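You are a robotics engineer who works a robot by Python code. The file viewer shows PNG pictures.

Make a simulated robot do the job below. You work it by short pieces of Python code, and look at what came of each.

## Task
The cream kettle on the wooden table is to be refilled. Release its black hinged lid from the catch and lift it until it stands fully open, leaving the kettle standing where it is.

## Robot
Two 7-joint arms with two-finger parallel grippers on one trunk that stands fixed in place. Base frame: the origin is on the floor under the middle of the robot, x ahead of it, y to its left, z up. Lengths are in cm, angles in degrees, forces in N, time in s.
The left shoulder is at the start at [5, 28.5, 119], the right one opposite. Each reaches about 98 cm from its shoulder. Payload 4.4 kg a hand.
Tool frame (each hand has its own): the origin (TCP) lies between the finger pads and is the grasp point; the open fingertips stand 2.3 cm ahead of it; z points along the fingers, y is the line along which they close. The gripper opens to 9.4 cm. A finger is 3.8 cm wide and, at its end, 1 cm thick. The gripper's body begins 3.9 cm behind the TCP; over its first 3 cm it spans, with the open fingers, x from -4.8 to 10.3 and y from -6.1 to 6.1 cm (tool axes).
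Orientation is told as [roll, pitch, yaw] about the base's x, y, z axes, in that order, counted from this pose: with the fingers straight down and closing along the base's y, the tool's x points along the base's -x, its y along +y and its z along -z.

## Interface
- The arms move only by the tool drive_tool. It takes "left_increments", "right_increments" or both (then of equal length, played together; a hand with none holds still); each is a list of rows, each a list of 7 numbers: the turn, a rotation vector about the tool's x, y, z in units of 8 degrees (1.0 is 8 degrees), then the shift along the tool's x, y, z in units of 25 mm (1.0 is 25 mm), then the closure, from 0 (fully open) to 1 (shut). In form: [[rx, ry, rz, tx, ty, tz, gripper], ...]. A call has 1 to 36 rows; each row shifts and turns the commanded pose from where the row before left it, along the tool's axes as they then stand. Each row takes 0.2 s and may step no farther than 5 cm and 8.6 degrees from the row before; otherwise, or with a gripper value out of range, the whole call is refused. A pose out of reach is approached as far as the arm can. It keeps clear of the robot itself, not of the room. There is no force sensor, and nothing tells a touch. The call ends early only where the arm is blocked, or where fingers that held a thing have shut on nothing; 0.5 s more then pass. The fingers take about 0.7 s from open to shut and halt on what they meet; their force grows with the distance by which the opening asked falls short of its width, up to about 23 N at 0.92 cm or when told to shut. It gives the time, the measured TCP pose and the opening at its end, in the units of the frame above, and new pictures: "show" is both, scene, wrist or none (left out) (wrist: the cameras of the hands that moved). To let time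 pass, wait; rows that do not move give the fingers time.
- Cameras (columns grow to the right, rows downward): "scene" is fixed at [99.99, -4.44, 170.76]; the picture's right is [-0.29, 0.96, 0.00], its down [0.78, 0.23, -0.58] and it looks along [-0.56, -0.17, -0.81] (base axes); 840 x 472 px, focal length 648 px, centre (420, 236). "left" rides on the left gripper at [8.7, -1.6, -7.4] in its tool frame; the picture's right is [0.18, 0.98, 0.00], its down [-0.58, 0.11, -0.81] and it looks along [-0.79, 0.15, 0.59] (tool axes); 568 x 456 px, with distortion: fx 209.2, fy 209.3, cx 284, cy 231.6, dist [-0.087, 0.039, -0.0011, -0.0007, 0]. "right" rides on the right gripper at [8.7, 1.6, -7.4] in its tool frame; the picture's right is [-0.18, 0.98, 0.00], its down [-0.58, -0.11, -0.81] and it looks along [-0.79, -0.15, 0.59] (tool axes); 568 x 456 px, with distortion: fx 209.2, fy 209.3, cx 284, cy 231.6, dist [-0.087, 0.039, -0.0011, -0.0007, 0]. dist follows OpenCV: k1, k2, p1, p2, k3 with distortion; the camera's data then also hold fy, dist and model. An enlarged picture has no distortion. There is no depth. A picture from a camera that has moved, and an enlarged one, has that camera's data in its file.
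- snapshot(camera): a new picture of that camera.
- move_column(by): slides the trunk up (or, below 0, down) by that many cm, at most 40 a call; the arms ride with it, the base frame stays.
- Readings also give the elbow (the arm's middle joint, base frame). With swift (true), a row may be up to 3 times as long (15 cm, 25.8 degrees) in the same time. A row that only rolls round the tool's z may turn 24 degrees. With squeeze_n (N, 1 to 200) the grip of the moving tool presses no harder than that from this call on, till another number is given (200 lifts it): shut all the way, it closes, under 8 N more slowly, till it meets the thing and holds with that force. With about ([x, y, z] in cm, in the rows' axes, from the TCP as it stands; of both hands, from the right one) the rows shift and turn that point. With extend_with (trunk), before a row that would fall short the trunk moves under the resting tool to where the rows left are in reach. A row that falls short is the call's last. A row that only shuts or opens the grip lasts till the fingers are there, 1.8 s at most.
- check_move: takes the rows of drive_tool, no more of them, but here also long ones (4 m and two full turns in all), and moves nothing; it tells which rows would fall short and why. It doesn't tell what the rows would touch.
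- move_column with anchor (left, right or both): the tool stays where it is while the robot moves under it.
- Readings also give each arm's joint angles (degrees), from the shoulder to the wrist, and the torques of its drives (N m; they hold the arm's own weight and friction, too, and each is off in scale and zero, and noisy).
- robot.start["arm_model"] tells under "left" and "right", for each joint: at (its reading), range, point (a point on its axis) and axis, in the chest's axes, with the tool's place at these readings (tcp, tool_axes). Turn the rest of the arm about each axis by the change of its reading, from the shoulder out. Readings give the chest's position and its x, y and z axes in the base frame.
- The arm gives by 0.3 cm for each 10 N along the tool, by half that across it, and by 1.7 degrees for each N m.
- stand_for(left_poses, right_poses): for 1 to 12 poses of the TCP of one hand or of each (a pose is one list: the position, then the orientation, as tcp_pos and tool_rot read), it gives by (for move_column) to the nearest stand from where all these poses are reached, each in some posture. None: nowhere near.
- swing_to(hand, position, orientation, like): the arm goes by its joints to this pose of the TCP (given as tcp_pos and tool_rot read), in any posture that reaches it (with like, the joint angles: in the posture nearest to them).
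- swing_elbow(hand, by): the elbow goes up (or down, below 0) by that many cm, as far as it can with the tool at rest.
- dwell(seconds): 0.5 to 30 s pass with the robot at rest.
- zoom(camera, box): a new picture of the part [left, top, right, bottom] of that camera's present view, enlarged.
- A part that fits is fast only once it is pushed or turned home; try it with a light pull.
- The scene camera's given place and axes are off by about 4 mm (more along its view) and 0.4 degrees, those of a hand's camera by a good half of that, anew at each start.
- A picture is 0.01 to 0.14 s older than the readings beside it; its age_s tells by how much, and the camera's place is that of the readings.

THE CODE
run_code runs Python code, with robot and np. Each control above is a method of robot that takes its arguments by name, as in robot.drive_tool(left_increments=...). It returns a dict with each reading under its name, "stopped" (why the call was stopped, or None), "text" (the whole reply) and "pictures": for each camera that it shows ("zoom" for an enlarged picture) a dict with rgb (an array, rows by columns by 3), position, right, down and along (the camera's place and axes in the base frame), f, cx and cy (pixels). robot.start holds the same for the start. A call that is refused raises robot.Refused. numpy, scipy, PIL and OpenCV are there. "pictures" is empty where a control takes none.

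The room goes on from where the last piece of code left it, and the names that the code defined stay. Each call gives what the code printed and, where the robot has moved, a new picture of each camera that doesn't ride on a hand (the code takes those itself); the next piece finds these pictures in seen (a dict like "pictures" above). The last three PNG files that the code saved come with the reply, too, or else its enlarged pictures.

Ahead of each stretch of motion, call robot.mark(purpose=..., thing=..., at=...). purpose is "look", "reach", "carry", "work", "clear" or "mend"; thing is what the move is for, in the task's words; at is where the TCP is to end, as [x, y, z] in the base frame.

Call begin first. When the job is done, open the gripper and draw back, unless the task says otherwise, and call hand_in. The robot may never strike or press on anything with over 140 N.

Request:
begin()

```text
The code runs in /workdir/runs/start0.
time_s: 0.0
left_tcp_pos: [43.24, 1.55, 123.31]
left_tool_rot: [-0.1, -0.1, -0.1]
left_finger_gap: 9.39
left_joint angles: [99.9, 17.5, -70.2, 108.6, -73.0, 108.1, -84.6]
left_joint torques: [32.68, 0.15, 8.32, -3.35, 0.1, -0.01, -0.12]
left_elbow: [44.96, 39.33, 126.16]
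right_tcp_pos: [55.36, -42.3, 120.8]
right_tool_rot: [0.0, -0.1, 0.0]
right_finger_gap: 9.39
right_joint angles: [90.1, 61.4, -64.4, 101.1, -84.7, 115.2, -139.1]
right_joint torques: [22.13, -2.29, 10.75, 1.37, 0.14, -0.26, 0.0]
right_elbow: [26.73, -64.54, 120.07]
trunk travel left (down, up): [-26.9, 29.4]
chest position: [-0.03, -0.14, 118.96]
chest axes: [[1.0, 0.0, 0.0], [0.0, 1.0, 0.0], [0.0, 0.0, 1.0]]
at 0 s; pictures: scene
```

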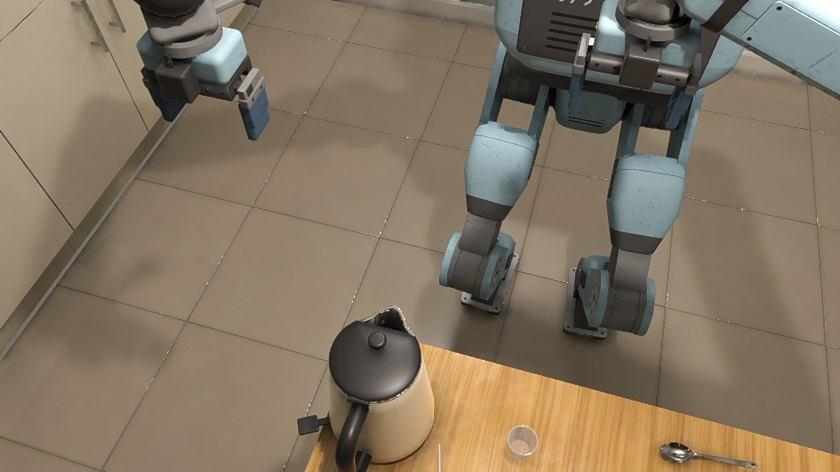

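```python
from PIL import Image
import json
def save(p,name):
    Image.fromarray(p['rgb']).save(name)
print(robot.start.keys())
print(robot.start['arm_model'])
z=robot.zoom(camera='scene',box=[280,290,460,472]); print(z['text'])
zs=z['pictures']['zoom']; save(zs,'z.png')
l=robot.snapshot(camera='left'); r=robot.snapshot(camera='right')
L0=l['pictures']['left'];R0=r['pictures']['right']
save(L0,'l.png'); save(R0,'r.png')
for p in (zs,L0,R0): print({k:v for k,v in p.items() if k!='rgb'},p['rgb'].shape)
```

```text
dict_keys(['stopped', 'text', 'time_s', 'left_tcp_pos', 'left_tool_rot', 'left_finger_gap', 'left_joint angles', 'left_joint torques', 'left_elbow', 'right_tcp_pos', 'right_tool_rot', 'right_finger_gap', 'right_joint angles', 'right_joint torques', 'right_elbow', 'trunk travel left (down, up)', 'chest position', 'chest axes', 'pictures', 'arm_model'])
{'left': {'at': [99.92, 17.51, -70.22, 108.55, -73.03, 108.05, -84.57], 'range': [[-66.0, 170.0], [-23.0, 147.0], [-147.0, 147.0], [2.0, 144.0], [-164.0, 164.0], [-115.0, 115.0], [-172.0, 172.0]], 'point': [[5.0, 20.94, 0.0], [5.0, 28.5, 0.0], [16.84, 32.29, 2.07], [44.9, 39.34, 7.67], [45.67, 27.22, 12.19], [43.22, 1.48, 20.62], [43.22, 1.48, 15.12]], 'axis': [[0.0, -1.0, 0.0], [-0.1723, 0.0, 0.985], [-0.9394, -0.3008, -0.1644], [0.2624, -0.3228, -0.9094], [0.0899, 0.9465, -0.31], [0.9955, -0.0945, -0.0001], [0.0001, 0.0001, 1.0]], 'slides': [False, False, False, False, False, False, False], 'tcp': [43.22, 1.48, 4.42], 'tool_axes': [[-1.0, -0.0001, 0.0001], [-0.0001, 1.0, -0.0001], [-0.0001, -0.0001, -1.0]]}, 'right': {'at': [90.12, 61.41, -64.42, 101.09, -84.66, 115.16, -139.13], 'range': [[-66.0, 170.0], [-23.0, 147.0], [-147.0, 147.0], [2.0, 144.0], [-164.0, 164.0], [-115.0, 115.0], [-172.0, 172.0]], 'point':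 [[5.0, -20.94, 0.0], [5.0, -28.5, 0.0], [11.03, -39.56, 0.01], [26.68, -64.51, 0.91], [36.69, -58.49, 6.52], [55.3, -42.37, 18.09], [55.3, -42.37, 12.59]], 'axis': [[0.0, -1.0, 0.0], [0.0021, 0.0, -1.0], [0.4786, -0.878, 0.001], [-0.381, -0.2066, 0.9012], [0.6843, 0.5925, 0.4252], [-0.6545, 0.756, -0.0001], [0.0001, -0.0001, -1.0]], 'slides': [False, False, False, False, False, False, False], 'tcp': [55.3, -42.37, 1.89], 'tool_axes': [[-1.0, -0.0002, -0.0001], [-0.0002, 1.0, -0.0001], [0.0001, -0.0001, -1.0]]}}
2.59 times; it has an f, cx and cy of its own
{'position': array([ 99.99,  -4.44, 170.76]), 'right': array([-0.2888,  0.9574,  0.    ]), 'down': array([ 0.7772,  0.2345, -0.584 ]), 'along': array([-0.5591, -0.1687, -0.8118]), 'f': 1681.6, 'cx': 549.7, 'cy': -140.0, 'age_s': 0.082} (472, 840, 3)
{'position': array([3.4690e+01, 1.0000e-02, 1.3095e+02]), 'right': array([-0.184 ,  0.9829, -0.001 ]), 'down': array([0.5802, 0.1094, 0.8071]), 'along': array([ 0.7934,  0.148 , -0.5904]), 'f': 209.2, 'cx': 284.0, 'cy': 231.6, 'fy': 209.3, 'dist': array([-0.087 ,  0.039 , -0.0011, -0.0007,  0.    ]), 'model': 'radial', 'age_s': 0.052} (456, 568, 3)
{'position': array([ 46.63, -40.85, 128.2 ]), 'right': array([ 0.1848,  0.9827, -0.0016]), 'down': array([ 0.5809, -0.108 ,  0.8069]), 'along': array([ 0.7928, -0.15  , -0.5907]), 'f': 209.2, 'cx': 284.0, 'cy': 231.6, 'fy': 209.3, 'dist': array([-0.087 ,  0.039 , -0.0011, -0.0007,  0.    ]), 'model': 'radial', 'age_s': 0.046} (456, 568, 3)
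at 0 s; pictures: z.png, l.png, r.png
```

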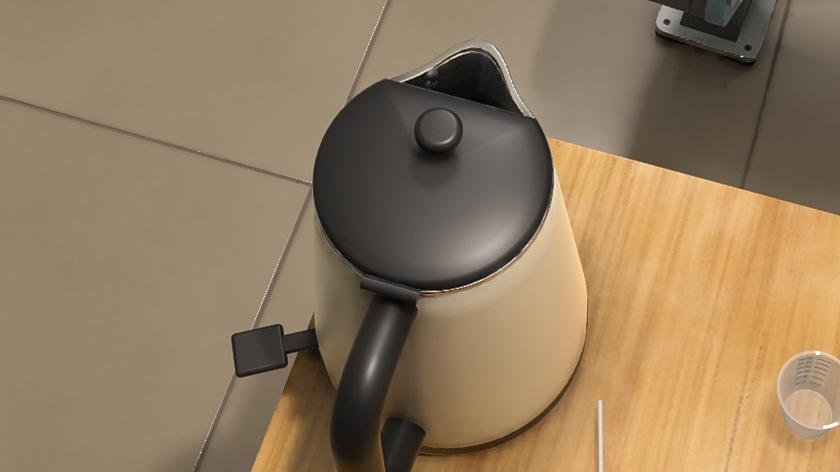

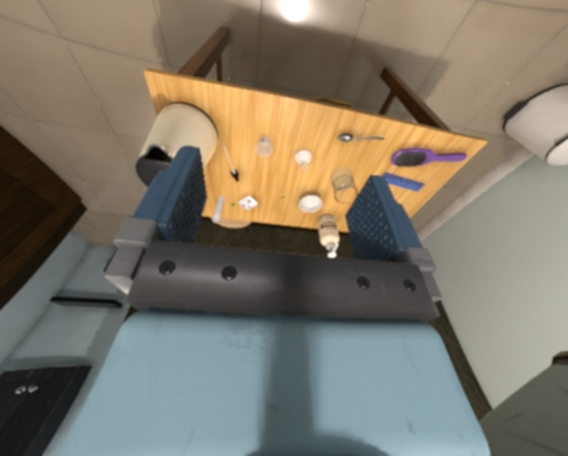

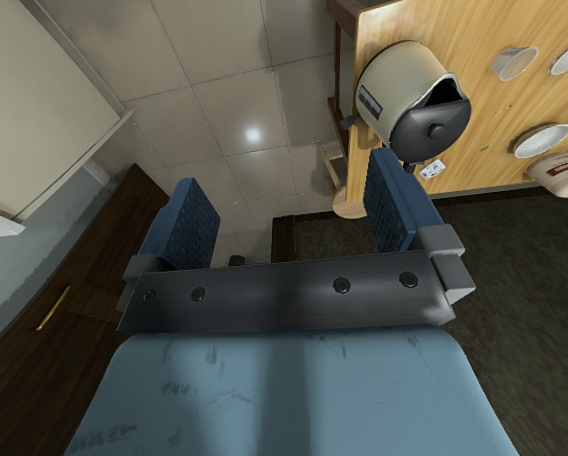

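```python
zr=robot.zoom(camera='right',box=[335,35,495,195])['pictures']['zoom']; save(zr,'zr.png')
zl=robot.zoom(camera='left',box=[120,85,240,205])['pictures']['zoom']; save(zl,'zl.png')
zs2=robot.zoom(camera='scene',box=[315,295,435,420])['pictures']['zoom']; save(zs2,'zs2.png')
for p in (zr,zl,zs2): print({k:v for k,v in p.items() if k!='rgb'},p['rgb'].shape)
```

```text
{'position': array([ 46.63, -40.85, 128.2 ]), 'right': array([ 0.1848,  0.9827, -0.0016]), 'down': array([ 0.5809, -0.108 ,  0.8069]), 'along': array([ 0.7928, -0.15  , -0.5907]), 'f': 561.0, 'cx': -83.0, 'cy': 551.9, 'age_s': 0.046} (453, 568, 3)
{'position': array([3.4690e+01, 1.0000e-02, 1.3095e+02]), 'right': array([-0.184 ,  0.9829, -0.001 ]), 'down': array([0.5802, 0.1094, 0.8071]), 'along': array([ 0.7934,  0.148 , -0.5904]), 'f': 749.1, 'cx': 670.4, 'cy': 548.5, 'age_s': 0.052} (453, 568, 3)
{'position': array([ 99.99,  -4.44, 170.76]), 'right': array([-0.2888,  0.9574,  0.    ]), 'down': array([ 0.7772,  0.2345, -0.584 ]), 'along': array([-0.5591, -0.1687, -0.8118]), 'f': 2448.4, 'cx': 589.9, 'cy': -222.8, 'age_s': 0.082} (472, 840, 3)
at 0 s; pictures: zr.png, zl.png, zs2.png
```

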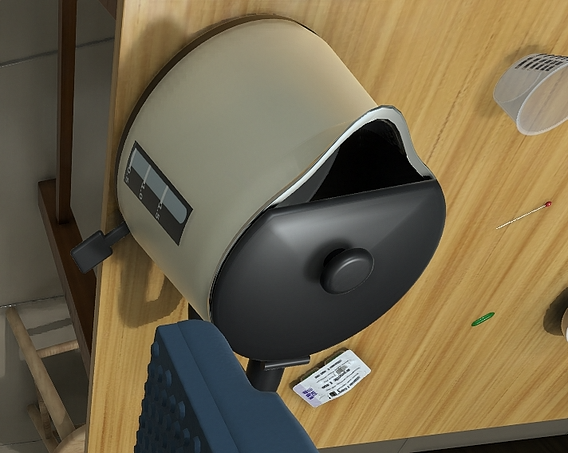

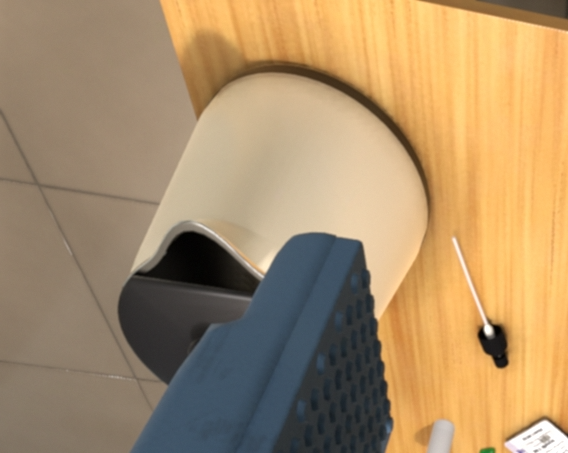

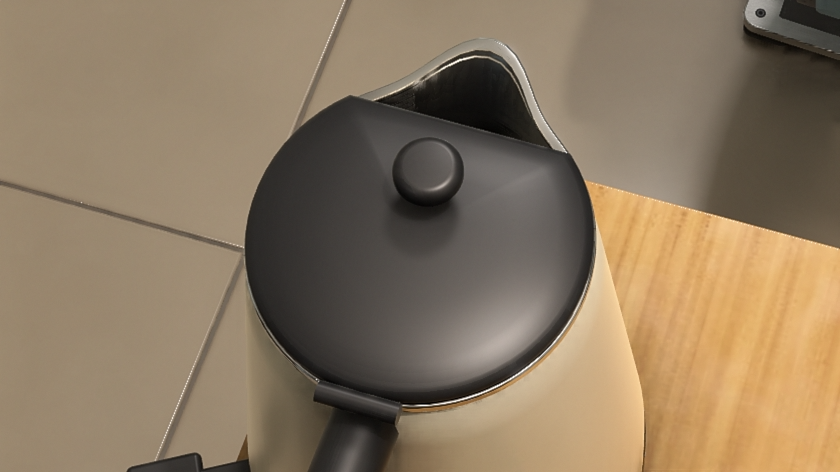

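```python
import cv2
def ray(p,u,v):
    if 'dist' in p:
        K=np.array([[p['f'],0,p['cx']],[0,p['fy'],p['cy']],[0,0,1]])
        x,y=cv2.undistortPoints(np.array([[[u,v]]],float),K,np.array(p['dist'])).ravel()
    else: x=(u-p['cx'])/p['f']; y=(v-p['cy'])/p['f']
    d=p['along']+x*p['right']+y*p['down']; return np.array(p['position']),d/np.linalg.norm(d)
def tri(*obs):
    A=np.zeros((3,3));b=np.zeros(3);rs=[ray(*o) for o in obs]
    for o,d in rs:
        M=np.eye(3)-np.outer(d,d);A+=M;b+=M@o
    X=np.linalg.solve(A,b)
    return X.round(2),[round(float(np.linalg.norm(np.cross(X-o,d))),2) for o,d in rs]
def proj(p,X):
    d=np.array(X)-p['position']; x=d@p['right'];y=d@p['down'];z=d@p['along']
    return np.stack([p['cx']+p['f']*x/z,p['cy']+p['f']*y/z],-1)
def onz(p,u,v,z):
    o,d=ray(p,u,v); return (o+d*(z-o[2])/d[2]).round(2)
print('knob top',tri((zs2,428,167),(zr,351,272)))
print('corner R(-y)',tri((zs2,351,96),(zr,274,209),(zl,133,275)))
print('corner L',tri((zs2,568,153),(zr,436,178)))
print('spout',tri((zs2,490,39),(zr,391,106),(zl,189,221)))
print('hinge L end',tri((zs2,399,413),(zr,310,359)))
print('switch',tri((zs,259,349),(zr,90,252)))
print('table corner',tri((zs,550,138),(zl,160,0)))
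print('cup',tri((zs,818,389),(zr,545,102)))
print('tip', tri((zs,600,401),(zl,454,237)))
```

```text
knob top (array([ 66.43, -20.29,  97.6 ]), [0.14, 0.14])
corner R(-y) (array([ 63.52, -24.22,  95.15]), [0.13, 0.14, 0.08])
corner L (array([ 63.42, -16.4 ,  95.13]), [0.15, 0.15])
spout (array([ 59.76, -20.25,  95.02]), [0.02, 0.02, 0.01])
hinge L end (array([ 73.88, -18.89,  95.28]), [0.2, 0.2])
switch (array([ 73.23, -30.07,  77.38]), [0.37, 0.37])
table corner (array([ 56.02, -20.74,  82.22]), [3.95, 3.95])
cup (array([67.33,  0.47, 79.41]), [0.56, 0.56])
tip (array([ 70.11, -10.56,  76.78]), [0.05, 0.05])
at 0 s; pictures: none, as the robot has not moved
```

```python
a=robot.zoom(camera='right',box=[405,95,475,165])['pictures']['zoom']; save(a,'a.png')
b=robot.zoom(camera='scene',box=[300,385,420,472])['pictures']['zoom']; save(b,'b.png')
c=robot.zoom(camera='scene',box=[335,300,435,378])['pictures']['zoom']; save(c,'c.png')
```

```text
at 0 s; pictures: a.png, b.png, c.png
```

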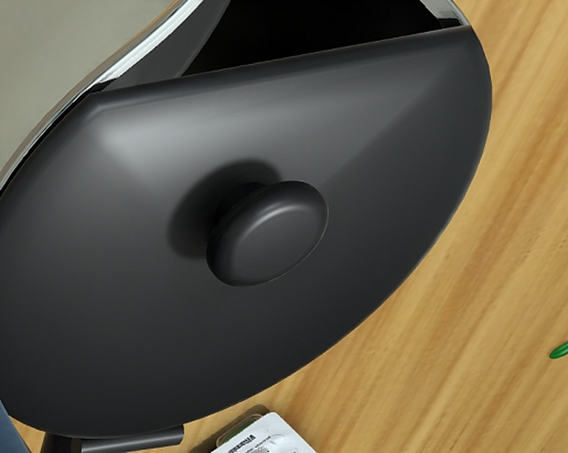

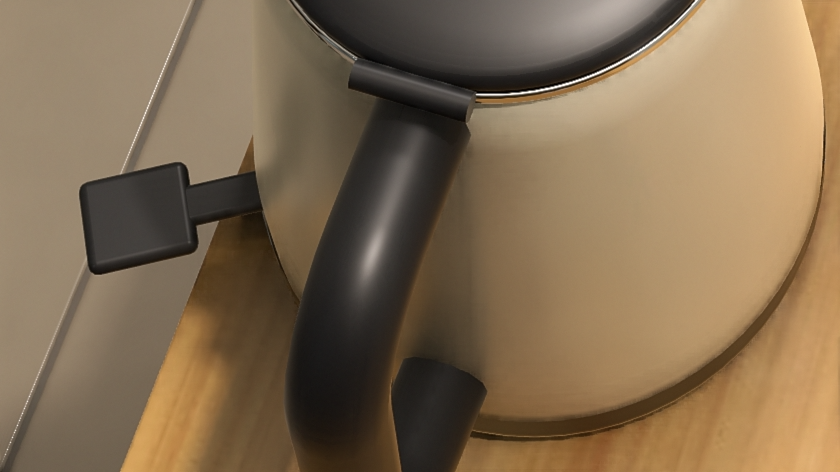

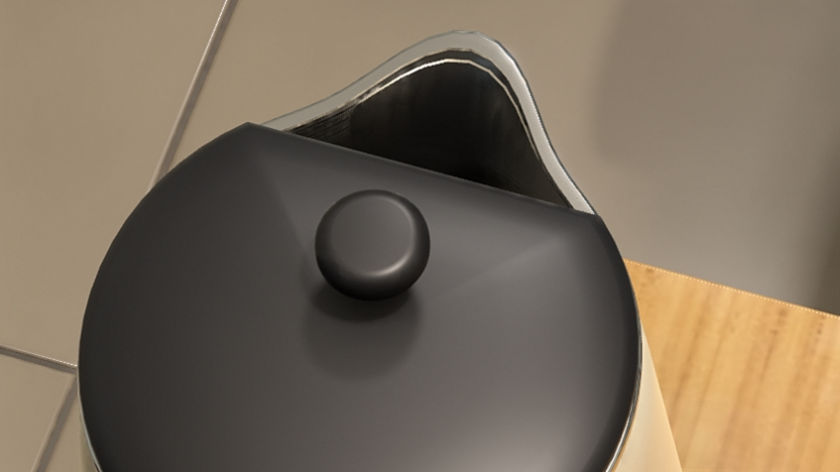

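```python
print('knob top',tri((c,373,233),(a,275,238)))
g=robot.zoom(camera='scene',box=[130,40,290,150])['pictures']['zoom']; save(g,'g.png')
h=robot.zoom(camera='right',box=[340,130,490,290])['pictures']['zoom']; save(h,'h.png')
i_=robot.zoom(camera='right',box=[110,160,250,300])['pictures']['zoom']; save(i_,'i.png')
```

```text
knob top (array([ 66.4 , -20.32,  97.68]), [0.19, 0.19])
at 0 s; pictures: g.png, h.png, i.png
```

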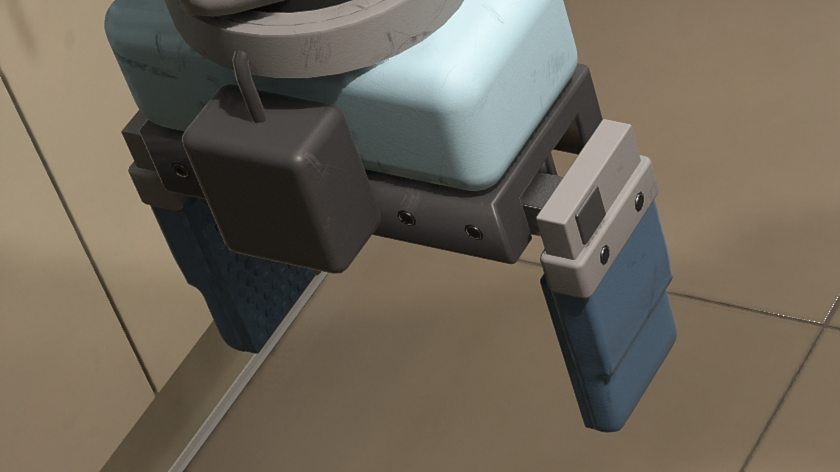

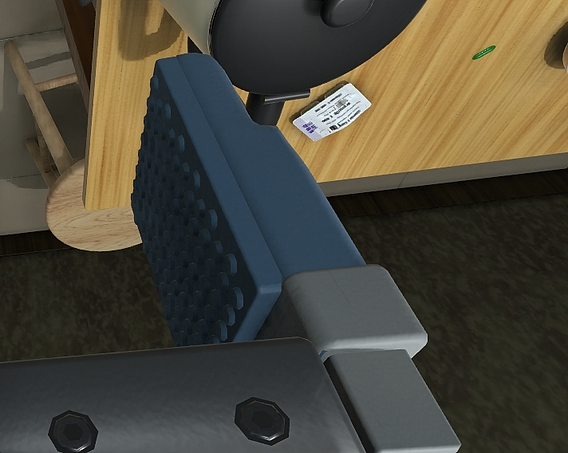

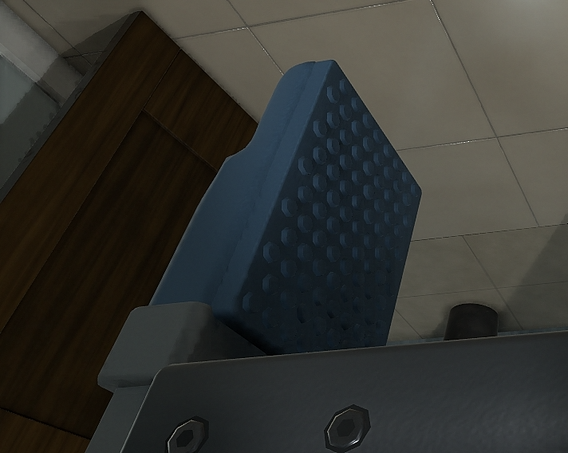

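```python
from scipy.spatial.transform import Rotation as Rot
def bright(p,gam=0.5): return (255*(p['rgb']/255.)**gam).astype(np.uint8).copy()
def circ(c,r,n=60):
    t=np.linspace(0,2*np.pi,n); return np.array(c)+r*np.stack([np.cos(t),np.sin(t),0*t],1)
def draw(im,p,X,col,off=(0,0)):
    for q in proj(p,np.atleast_2d(X)): cv2.circle(im,(int(round(q[0]+off[0])),int(round(q[1]+off[1]))),1,col,-1)
K=np.array([66.4,-20.32,97.68])
for nm,p,px in (('a',a,(275,238)),('c',c,(373,233))):
    im=bright(p); off=np.array(px)-proj(p,K)
    draw(im,p,circ(K,0.75,24),(255,0,0),off)
    draw(im,p,circ(K-[0,0,0.4],1.17,24),(0,255,0),off)
    draw(im,p,circ(K-[0,0,1.6],0.7,24),(0,255,255),off)
    Image.fromarray(im).resize((im.shape[1]*3//2,im.shape[0]*3//2)).save(nm+'.png')
def Rm(rpy): return Rot.from_euler('xyz',rpy,degrees=True).as_matrix()@np.diag([-1,1,-1.])
T=np.array(robot.start['right_tcp_pos']);R=Rm(robot.start['right_tool_rot'])
im=bright(i_,0.7)
for zz in np.arange(-2.3,2.31,0.46):
    for xx in (-1.9,1.9): draw(im,i_,T+R@[xx,-4.7,zz],(255,0,0))
Image.fromarray(im).save('i.png')
# lid outline
from scipy.optimize import least_squares
for p,pts in ((zs2,[(351,96),(290,140),(255,195),(245,240),(260,305),(300,362),(450,402),(520,371),(575,310),(595,240),(585,185),(568,153)]),(zr,[(274,209),(240,240),(218,280),(212,315),(340,341),(390,307),(425,268),(445,222),(443,192)])):
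    P=np.array([onz(p,u,v,95.15) for u,v in pts])
    s=least_squares(lambda q:np.hypot(P[:,0]-q[0],P[:,1]-q[1])-q[2],[68,-20,6]);print(s.x,s.fun.round(2))
print(onz(b,352,74,95.2),onz(b,472,106,95.2))
```

```text
[ 67.67977917 -20.12087036   5.84359949] [ 0.05 -0.    0.02  0.03 -0.1  -0.03  0.09  0.01 -0.02  0.01 -0.02 -0.04]
[ 67.9063752  -20.50945833   5.92291496] [-0.11  0.08  0.01  0.01 -0.04 -0.01  0.03  0.03 -0.01]
[ 73.82 -21.55  95.2 ] [ 73.75 -18.73  95.2 ]
at 0 s; pictures: a.png, c.png, i.png
```

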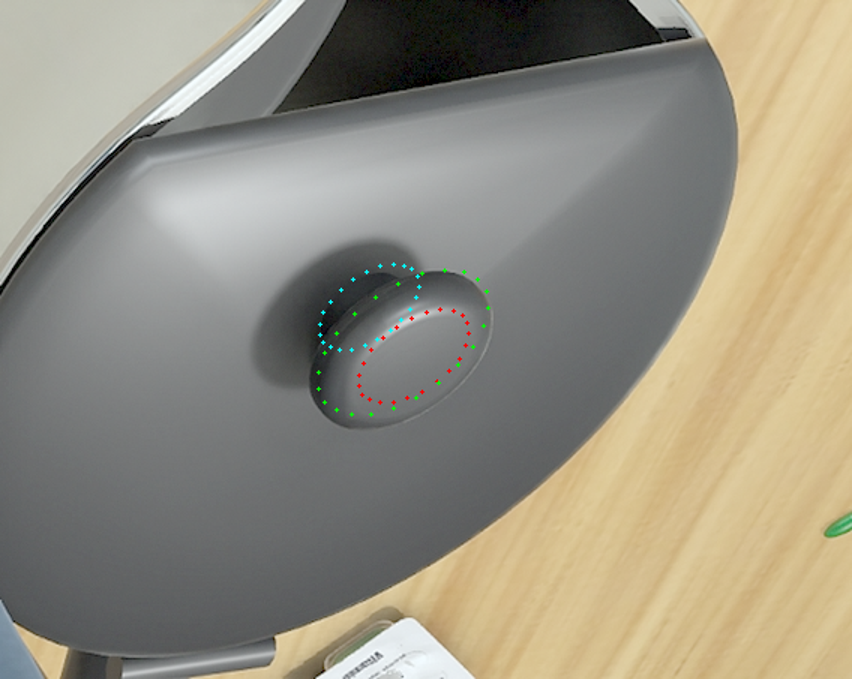

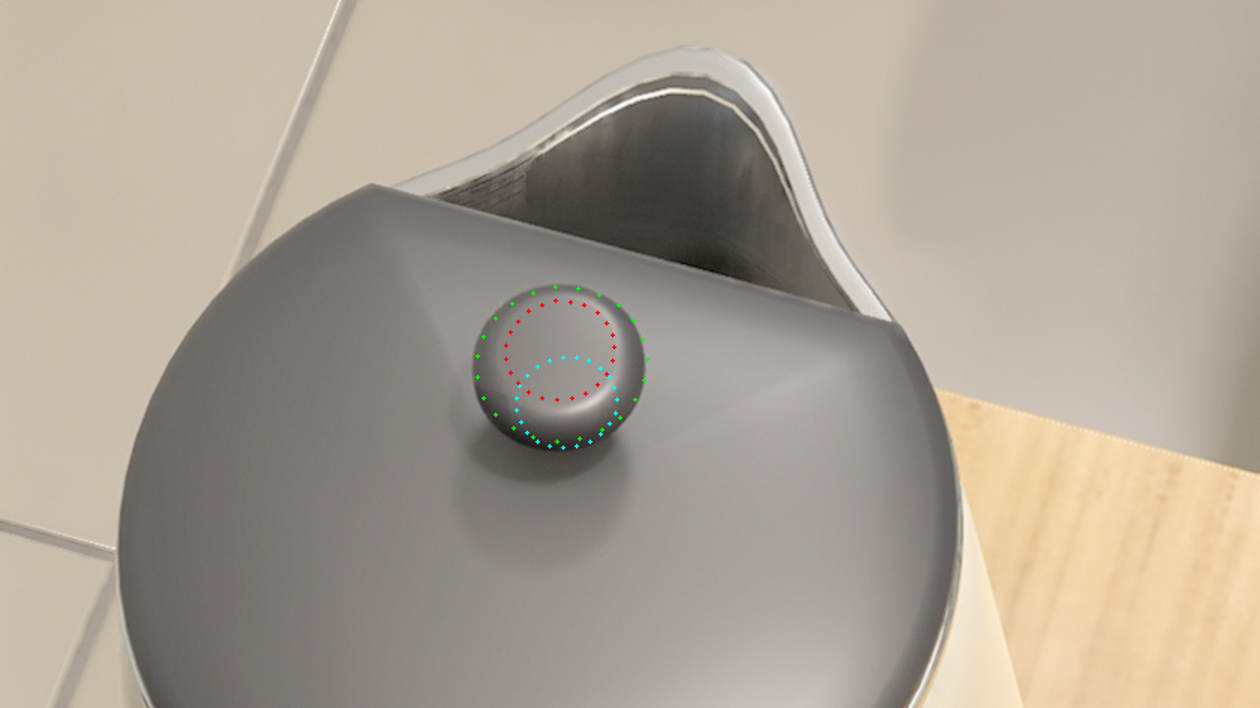

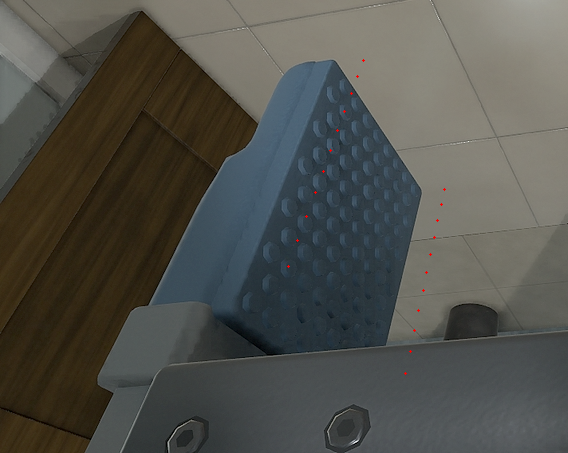

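```python
im=bright(h,0.7)
for zz in np.arange(-2.3,2.31,0.46):
    for xx in (-1.9,1.9): draw(im,h,T+R@[xx,4.7,zz],(255,0,0))
Image.fromarray(im).save('h.png')
im=bright(g,0.7)
for zz in np.arange(-2.3,2.31,0.46):
    for xx in (-1.9,1.9):
        for yy in (-4.7,4.7): draw(im,g,T+R@[xx,yy,zz],(255,0,0))
for xx in (-1.9,1.9):
    for yy in (-5.7,5.7): draw(im,g,T+R@[xx,yy,2.3],(0,255,0))
Image.fromarray(im).save('g.png')
def rows_for(T0,R0,poses,grips):
    rows=[]
    for (T1,R1),gr in zip(poses,grips):
        rv=Rot.from_matrix(R0.T@R1).as_rotvec(degrees=True)/8
        t=R0.T@(np.array(T1)-T0)/2.5
        rows.append([*map(float,rv),*map(float,t),float(gr)]);T0=np.array(T1);R0=R1
    return rows
Ry=lambda a:Rot.from_euler('y',a,degrees=True).as_matrix()
H=np.array([73.85,-20.3,95.2]);Kc=np.array([66.4,-20.32,97.3])
def pose(th,psi,pt=np.array([1.1,0,1.5])):
    k=H+Ry(th)@(Kc-H); R=Rm([0,psi,0]); return k-R@pt,R
print(Rm([0,-45,0]))
for e in (0,10,20,30,40):
    ps=[pose(0,-45)]+[pose(t,-45+(e+45)*t/105) for t in np.linspace(0,105,16)[1:]]
    print(e,robot.check_move(right_increments=rows_for(T,R,ps,[0]*len(ps)))['text'])
    print(robot.stand_for(right_poses=[[*ps[0][0],0,-45,0],[*ps[-1][0],0,e,0]])['text'])
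```

```text
[[-0.70710678  0.          0.70710678]
 [ 0.          1.          0.        ]
 [-0.70710678  0.         -0.70710678]]
0 every row is in reach
by: 0.0
10 every row is in reach
by: 0.0
20 every row is in reach
by: None
30 right hand would fall short: row 16 (row 16: joint 6 at its end (1 is at the shoulder); short by 0.4 cm and 2.0 degrees; no clear posture reaches the last pose from here; it does with the tool turned by [0.0, -30.0, 0.0] degrees about the base axes; with extend_with the robot looks for a place from which the rows are in reach)
by: None
40 right hand would fall short: row 15, 16 (row 15: joint 6 at its end (1 is at the shoulder); short by 0.7 cm and 4.0 degrees; no clear posture reaches the last pose from here; with extend_with the robot looks for a place from which the rows are in reach)
by: None
at 0 s; pictures: scene, h.png, g.png
```

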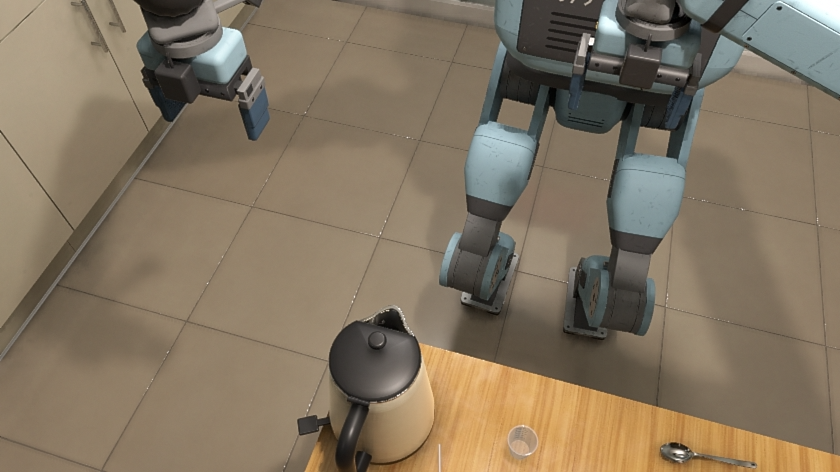

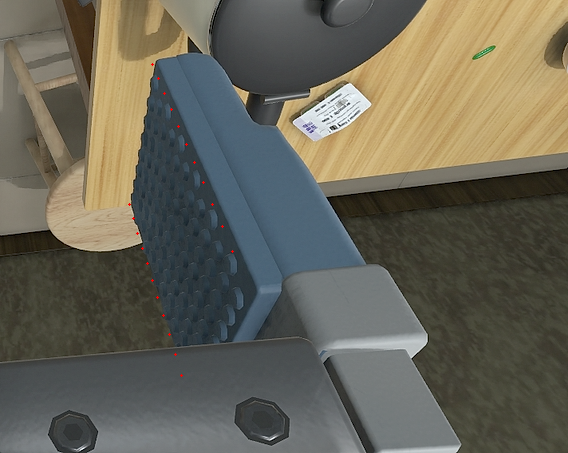

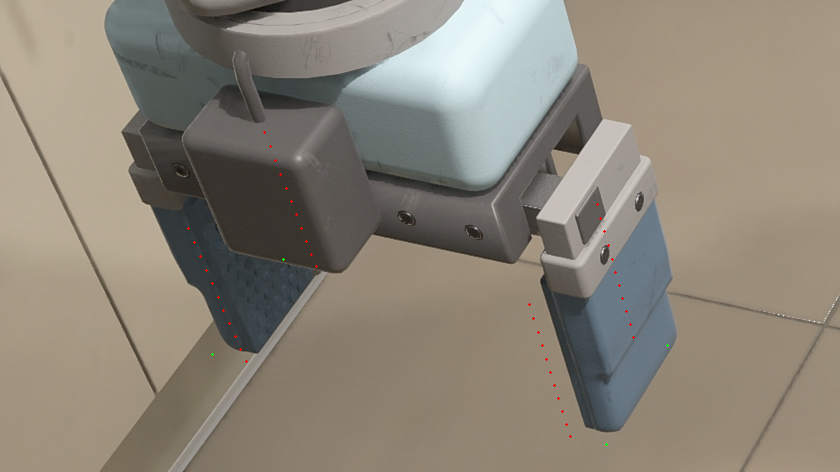

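```python
pt=np.array([1.15,0,1.55])
Tg,Rg=pose(0,-45,pt)
Tp=Tg+np.array([-1.0,0,4.0])
def ease(n): return (1-np.cos(np.pi*np.arange(1,n+1)/n))/2
def line(T0,R0,T1,R1,n):
    rv=Rot.from_matrix(R0.T@R1).as_rotvec()
    return [(T0+(T1-T0)*s,R0@Rot.from_rotvec(rv*s).as_matrix()) for s in ease(n)]
rows=rows_for(T,R,line(T,R,Tp,Rg,13),0.42*ease(13))
print(robot.check_move(right_increments=rows)['text'])
robot.mark(purpose='reach',thing='knob of the kettle lid',at=[float(v) for v in Tg])
o=robot.drive_tool(right_increments=rows,show='wrist'); print(o['text'])
R1p=o['pictures']['right'];save(R1p,'r.png')
u=proj(R1p,Kc);print(u)
z1=robot.zoom(camera='right',box=[int(u[0]-90),int(u[1]-72),int(u[0]+90),int(u[1]+72)])['pictures']['zoom'];save(z1,'z1.png')
```

```text
every row is in reach
time_s: 3.0
left_tcp_pos: [43.25, 1.56, 123.31]
left_tool_rot: [-0.1, -0.1, -0.1]
left_finger_gap: 9.39
left_joint angles: [100.0, 17.5, -70.2, 108.5, -73.0, 108.1, -84.6]
left_joint torques: [30.93, -0.9, 7.98, -4.03, -0.07, 0.09, -0.16]
left_elbow: [44.96, 39.33, 126.16]
right_tcp_pos: [64.95, -20.33, 103.26]
right_tool_rot: [0.1, -44.9, -0.1]
right_finger_gap: 5.52
right_joint angles: [78.1, 44.1, -81.5, 111.7, -139.7, 76.2, -109.2]
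right_joint torques: [26.19, -0.2, 12.07, 3.93, -0.62, -0.55, 0.04]
right_elbow: [35.88, -56.33, 112.86]
right joints allow a turn about the tool's z of: [310.0, -100.0]
trunk travel left (down, up): [-26.9, 29.4]
chest position: [-0.02, -0.13, 118.92]
chest axes: [[1.0, 0.0, -0.0001], [0.0, 1.0, -0.0001], [0.0001, 0.0001, 1.0]]
[274.88099748 114.18984456]
at 3 s; pictures: scene, r.png, z1.png
```

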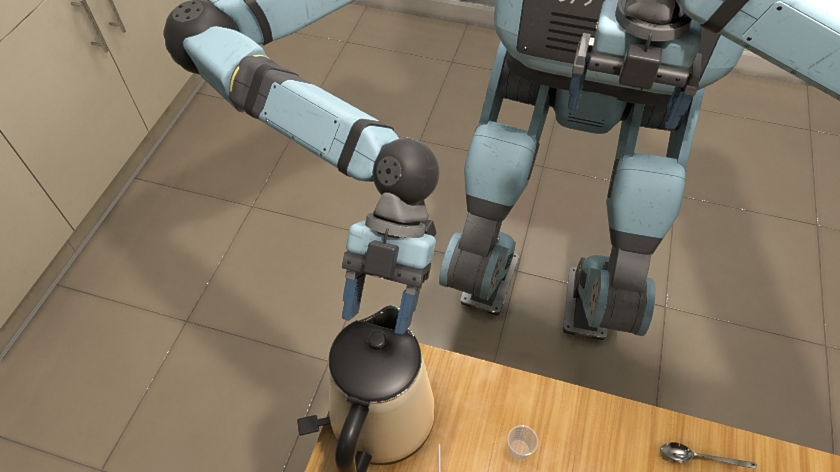

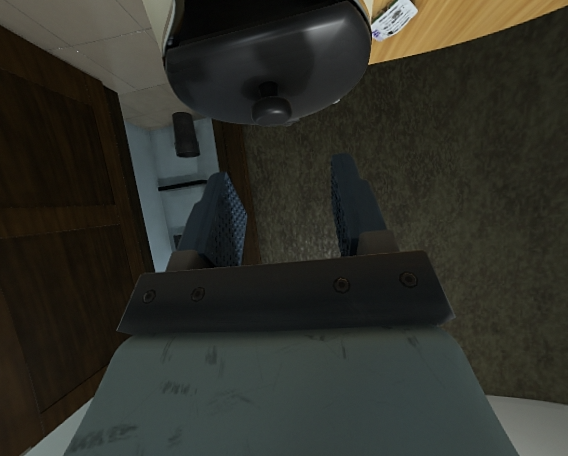

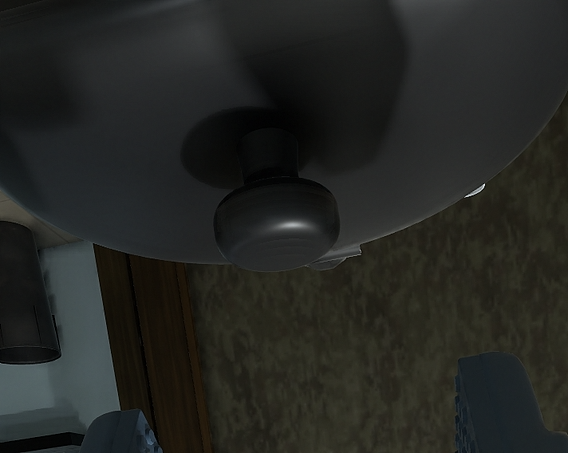

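```python
def cur(o): return np.array(o['right_tcp_pos']),Rm(o['right_tool_rot'])
T1,R1=cur(o)
print('top',tri((z1,279,249),(a,275,238)),tri((z1,279,249),(c,373,233)))
print('mid',tri((z1,277,225),(a,267,233)),tri((z1,277,225),(c,373,245)))
print('cornerR',tri((R1p,165,52),(zr,274,209)))
s1=robot.zoom(camera='scene',box=[315,270,445,410])['pictures']['zoom']
im=bright(s1,0.6)
for zz in np.arange(-2.3,2.31,0.46):
    for xx in (-1.9,1.9):
        for yy in (-2.76,2.76): draw(im,s1,T1+R1@[xx,yy,zz],(255,0,0))
Image.fromarray(im).save('s1.png')
K2=tri((z1,277,225),(a,267,233))[0]
im=bright(z1,0.5)
draw(im,z1,circ(K2,1.17,30),(0,255,0));draw(im,z1,circ(K2+[0,0,.5],.8,30),(255,0,0));draw(im,z1,circ(K2-[0,0,1.5],.55,20),(0,255,255))
for yy in (-2.76,2.76): draw(im,z1,T1+R1@[1.9,yy,2.3],(255,0,0))
Image.fromarray(im).resize((1136,906)).save('z1.png')
```

```text
top (array([ 66.57, -20.45,  97.45]), [0.11, 0.11]) (array([ 66.16, -20.35,  97.49]), [0.12, 0.12])
mid (array([ 66.67, -20.42,  96.99]), [0.14, 0.14]) (array([ 66.22, -20.35,  97.04]), [0.11, 0.11])
cornerR (array([ 63.35, -24.47,  94.96]), [0.3, 0.3])
at 3 s; pictures: s1.png, z1.png
```

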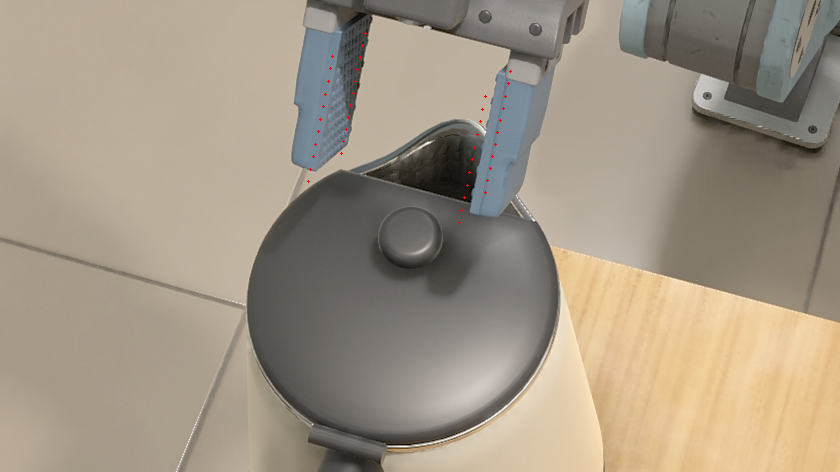

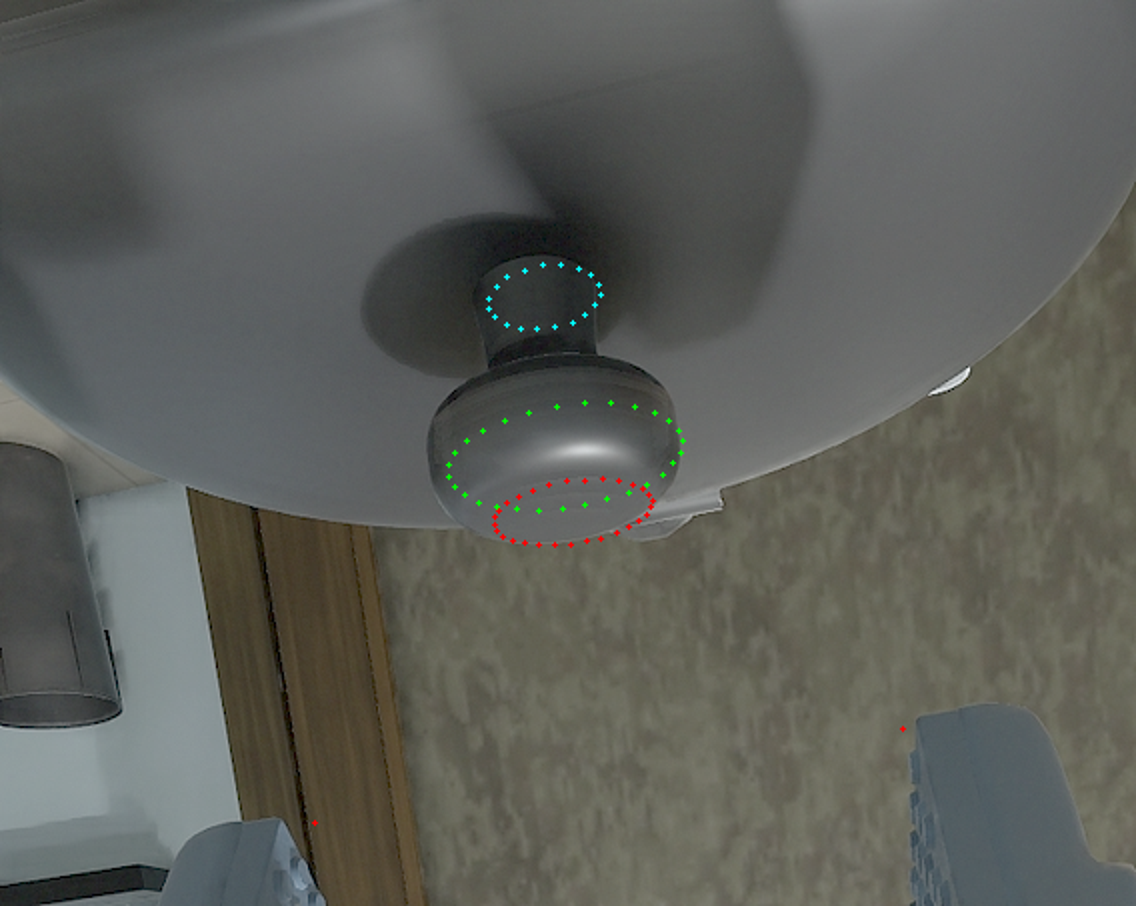

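```python
H=np.array([73.95,-20.4,94.95]);Kc=np.array([66.5,-20.4,96.95]);pt=np.array([1.05,0,1.45])
Tg,Rg=pose(0,-45,pt);print(Tg)
robot.mark(purpose='reach',thing='knob of the kettle lid',at=[float(v) for v in Tg])
o=robot.drive_tool(right_increments=rows_for(T1,R1,line(T1,R1,Tg,Rg,5),0.42+0.18*ease(5)),show='wrist');print(o['text'])
R2p=o['pictures']['right'];save(R2p,'r.png')
u=proj(R2p,Kc);print(u)
box=[int(u[0]-90),int(u[1]-72),int(u[0]+90),int(u[1]+72)]
z2=robot.zoom(camera='right',box=box)['pictures']['zoom'];Image.fromarray(bright(z2)).save('z2.png')
sbox=[290,270,460,472]
s2=robot.zoom(camera='scene',box=sbox)['pictures']['zoom'];save(s2,'s2.png')
```

```text
[ 66.21715729 -20.4         98.71776695]
time_s: 4.4
left_tcp_pos: [43.25, 1.55, 123.31]
left_tool_rot: [-0.1, -0.1, -0.1]
left_finger_gap: 9.39
left_joint angles: [100.0, 17.5, -70.2, 108.5, -73.0, 108.1, -84.6]
left_joint torques: [31.19, -1.09, 9.57, -3.78, 0.06, 0.05, -0.22]
left_elbow: [44.96, 39.33, 126.16]
right_tcp_pos: [66.36, -20.49, 98.79]
right_tool_rot: [0.1, -44.9, 0.0]
right_finger_gap: 3.9
right_joint angles: [74.7, 43.2, -83.4, 108.3, -143.8, 72.1, -108.5]
right_joint torques: [26.77, 0.21, 12.03, 4.31, -0.57, -0.51, 0.02]
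right_elbow: [35.97, -55.96, 111.01]
right joints allow a turn about the tool's z of: [310.0, -100.0]
trunk travel left (down, up): [-26.9, 29.4]
chest position: [-0.03, -0.14, 118.92]
chest axes: [[1.0, 0.0, 0.0], [0.0, 1.0, 0.0], [0.0, 0.0, 1.0]]
[283.06144181 187.42142509]
at 4 s; pictures: scene, r.png, z2.png, s2.png
```

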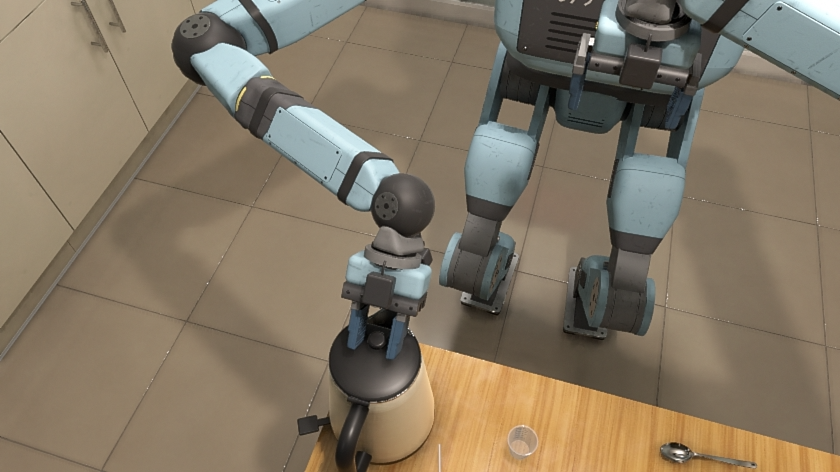

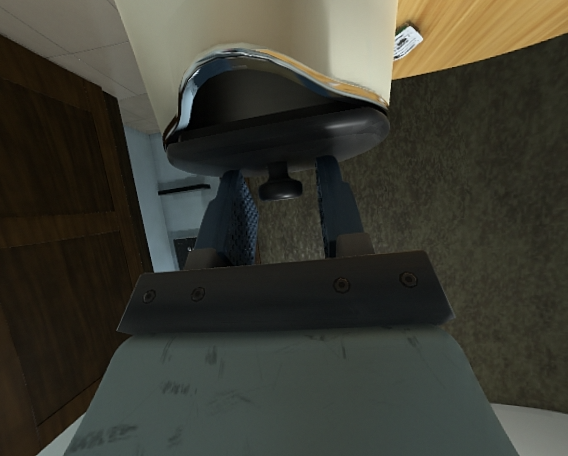

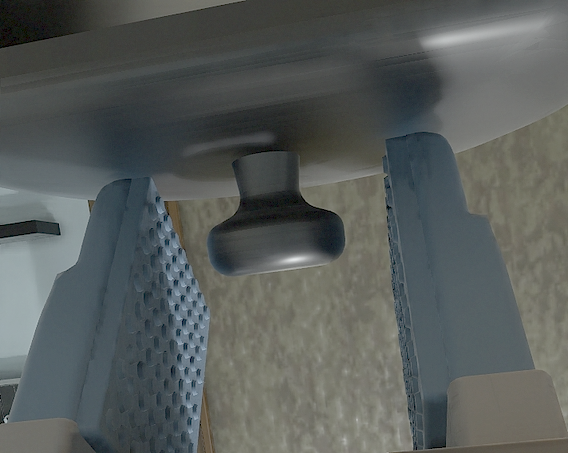

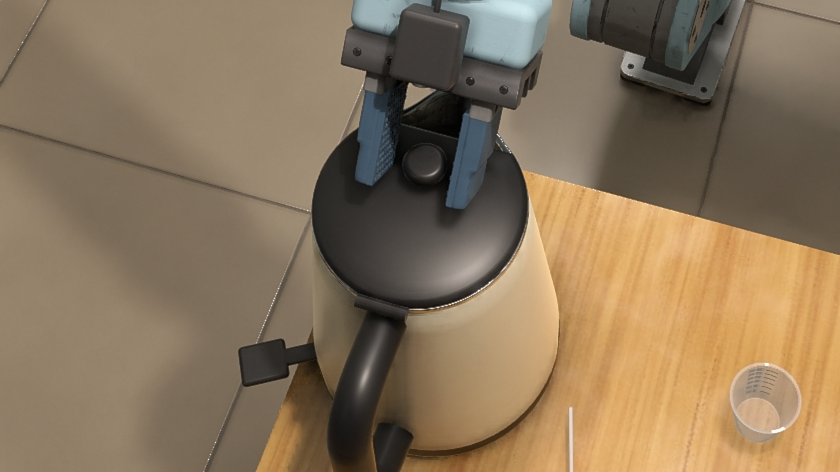

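```python
print(tri((z1,277,225),(z2,277,240)),tri((z2,277,240),(a,267,233)),tri((z2,277,240),(c,373,245)))
Tc,Rc=Tg.copy(),Rg.copy()   # commanded pose
robot.mark(purpose='reach',thing='knob of the kettle lid',at=[float(v) for v in Tg+[0,0,.15]])
o=robot.drive_tool(right_increments=rows_for(Tc,Rc,[(Tg+[0,0,.15],Rg)]*2,[0.68,1.0]),show='wrist');print(o['text'])
Tc=Tg+[0,0,.15]
z3=robot.zoom(camera='right',box=box)['pictures']['zoom'];Image.fromarray(bright(z3)).save('z3.png')
if 2.0<o['right_finger_gap']<2.6:
    pt=Rc.T@(Kc-Tc)
    ps=[pose(t,-45+0.55*t,pt) for t in (1.5,4,7,10)]
    robot.mark(purpose='work',thing='black hinged lid of the kettle',at=[float(v) for v in ps[-1][0]])
    o=robot.drive_tool(right_increments=rows_for(Tc,Rc,ps,[1]*4),show='wrist');print(o['text'])
    Tc,Rc=ps[-1]
    R4p=o['pictures']['right'];Image.fromarray(bright(R4p,.6)).save('r.png')
s3=robot.zoom(camera='scene',box=sbox)['pictures']['zoom'];save(s3,'s3.png')
```

```text
(array([ 66.18, -20.47,  97.07]), [0.02, 0.02]) (array([ 66.64, -20.47,  97.11]), [0.11, 0.11]) (array([ 66.2 , -20.37,  97.04]), [0.13, 0.13])
time_s: 5.1
left_tcp_pos: [43.25, 1.52, 123.31]
left_tool_rot: [-0.1, -0.1, -0.1]
left_finger_gap: 9.39
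left_joint angles: [100.0, 17.5, -70.2, 108.5, -73.0, 108.1, -84.6]
left_joint torques: [31.95, -0.35, 8.81, -3.3, -0.07, 0.12, -0.09]
left_elbow: [44.96, 39.33, 126.16]
right_tcp_pos: [66.26, -20.43, 98.72]
right_tool_rot: [0.0, -44.9, 0.0]
right_finger_gap: 2.28
right_joint angles: [74.8, 43.1, -83.3, 108.4, -143.6, 72.3, -108.5]
right_joint torques: [28.0, -1.8, 12.4, 5.0, -0.5, -0.7, 0.02]
right_elbow: [36.07, -55.93, 111.03]
right joints allow a turn about the tool's z of: [310.0, -100.0]
trunk travel left (down, up): [-26.9, 29.4]
chest position: [-0.02, -0.17, 118.92]
chest axes: [[1.0, 0.0, -0.0001], [0.0, 1.0, 0.0003], [0.0001, -0.0003, 1.0]]
time_s: 6.4
left_tcp_pos: [43.25, 1.51, 123.31]
left_tool_rot: [-0.1, -0.1, -0.1]
left_finger_gap: 9.39
left_joint angles: [100.0, 17.5, -70.2, 108.5, -73.0, 108.1, -84.6]
left_joint torques: [32.0, 0.26, 8.76, -3.49, 0.03, 0.13, -0.22]
left_elbow: [44.96, 39.33, 126.16]
right_tcp_pos: [66.78, -20.47, 99.98]
right_tool_rot: [0.0, -39.4, -0.1]
right_finger_gap: 2.28
right_joint angles: [76.9, 42.1, -82.3, 105.8, -135.6, 74.5, -112.5]
right_joint torques: [28.68, -2.63, 13.0, 5.48, -0.5, -0.88, 0.13]
right_elbow: [36.56, -55.1, 111.79]
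right joints allow a turn about the tool's z of: [320.0, -90.0]
trunk travel left (down, up): [-26.9, 29.4]
chest position: [-0.02, -0.17, 118.92]
chest axes: [[1.0, 0.0, -0.0001], [0.0, 1.0, 0.0004], [0.0001, -0.0004, 1.0]]
at 6 s; pictures: scene, z3.png, r.png, s3.png
```

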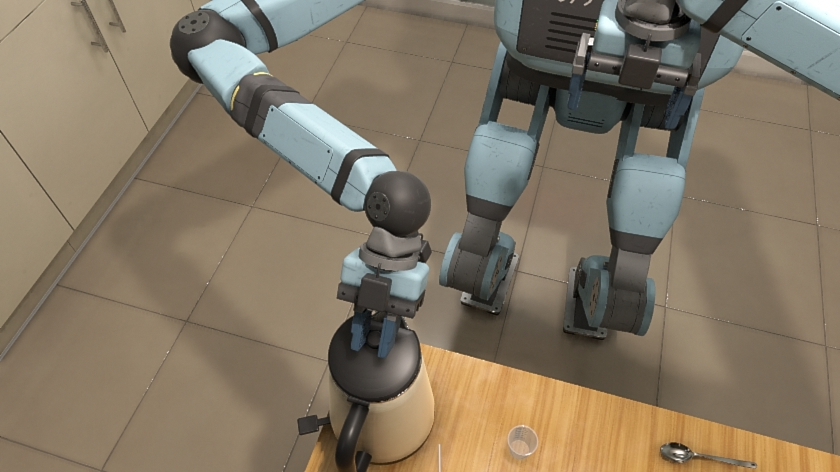

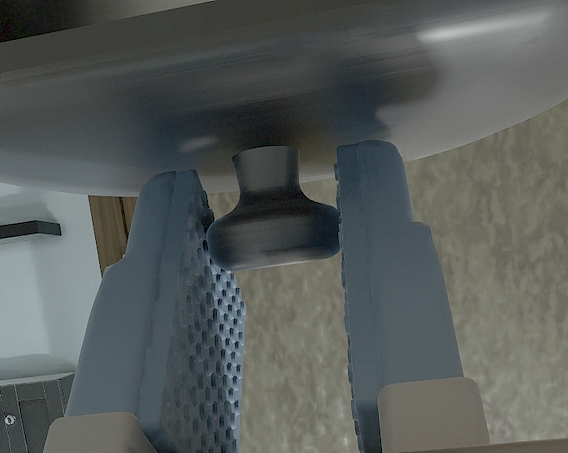

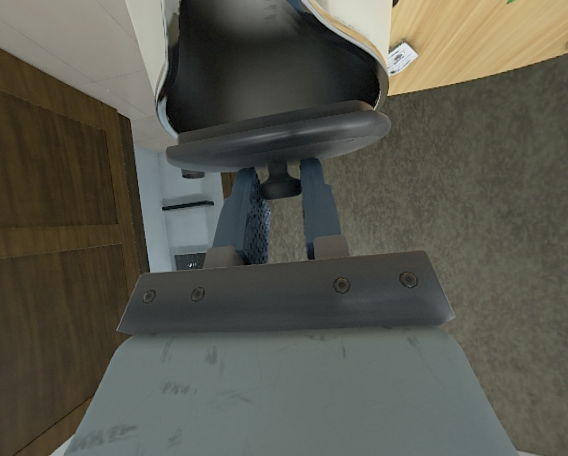

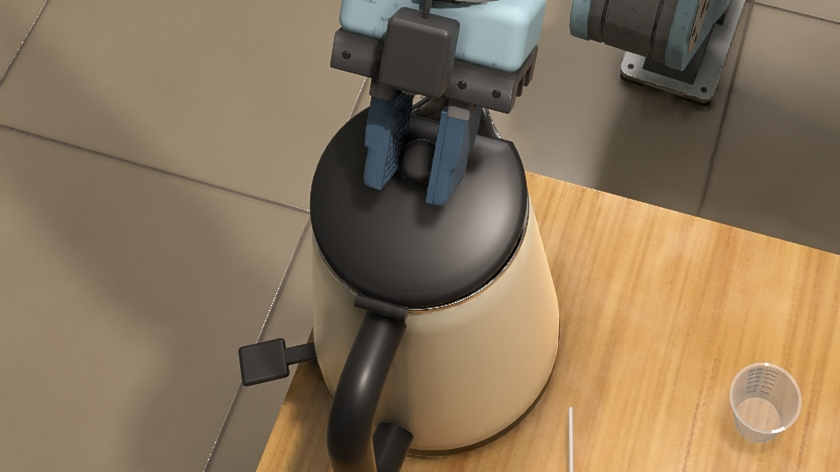

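```python
def shift(p,q,b):
    x0,y0,x1,y1=b; A=cv2.cvtColor(p['rgb'],cv2.COLOR_RGB2GRAY);B=cv2.cvtColor(q['rgb'],cv2.COLOR_RGB2GRAY)
    m=cv2.matchTemplate(B,A[y0:y1,x0:x1],cv2.TM_CCOEFF_NORMED);_,v,_,l=cv2.minMaxLoc(m);return l[0]-x0,l[1]-y0,round(v,2)
def arc(ths,sq=10):
    global Tc,Rc,o,sN,rN
    ps=[pose(t,-45+0.55*t,pt) for t in ths]
    rows=rows_for(Tc,Rc,ps,[1]*len(ps))
    ck=robot.check_move(right_increments=rows)['text'];print(ck)
    if 'every row' not in ck: return
    robot.mark(purpose='work',thing='black hinged lid of the kettle',at=[float(v) for v in ps[-1][0]])
    o=robot.drive_tool(right_increments=rows,squeeze_n=sq,show='wrist');Tc,Rc=ps[-1]
    print(o['stopped'],Tc,[(k,o[k]) for k in o if k.startswith('right')])
    rN=o['pictures']['right'];Image.fromarray(bright(rN,.6)).save('r.png')
    sN=robot.zoom(camera='scene',box=sbox)['pictures']['zoom'];save(sN,'s.png')
    print('switch',shift(s2,sN,(235,335,315,390)),'base',shift(s2,sN,(480,370,560,450)))
arc([14,20,27,34,41,48,55,61,66,70])
```

```text
every row is in reach
None [ 74.25381816 -20.4        104.3116841 ] [('right_tcp_pos', [74.27, -20.44, 104.22]), ('right_tool_rot', [0.0, -6.2, 0.1]), ('right_finger_gap', 2.34), ('right_joint angles', [84.4, 28.5, -78.5, 73.8, -101.7, 92.6, -136.2]), ('right_joint torques', [34.92, -2.1, 12.69, 3.99, -0.01, -0.63, 0.11]), ('right_elbow', [42.77, -46.76, 115.57]), ("right joints allow a turn about the tool's z of", [320.0, -30.0])]
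switch (0, 0, 0.97) base (0, 0, 1.0)
at 9 s; pictures: scene, r.png, s.png
```

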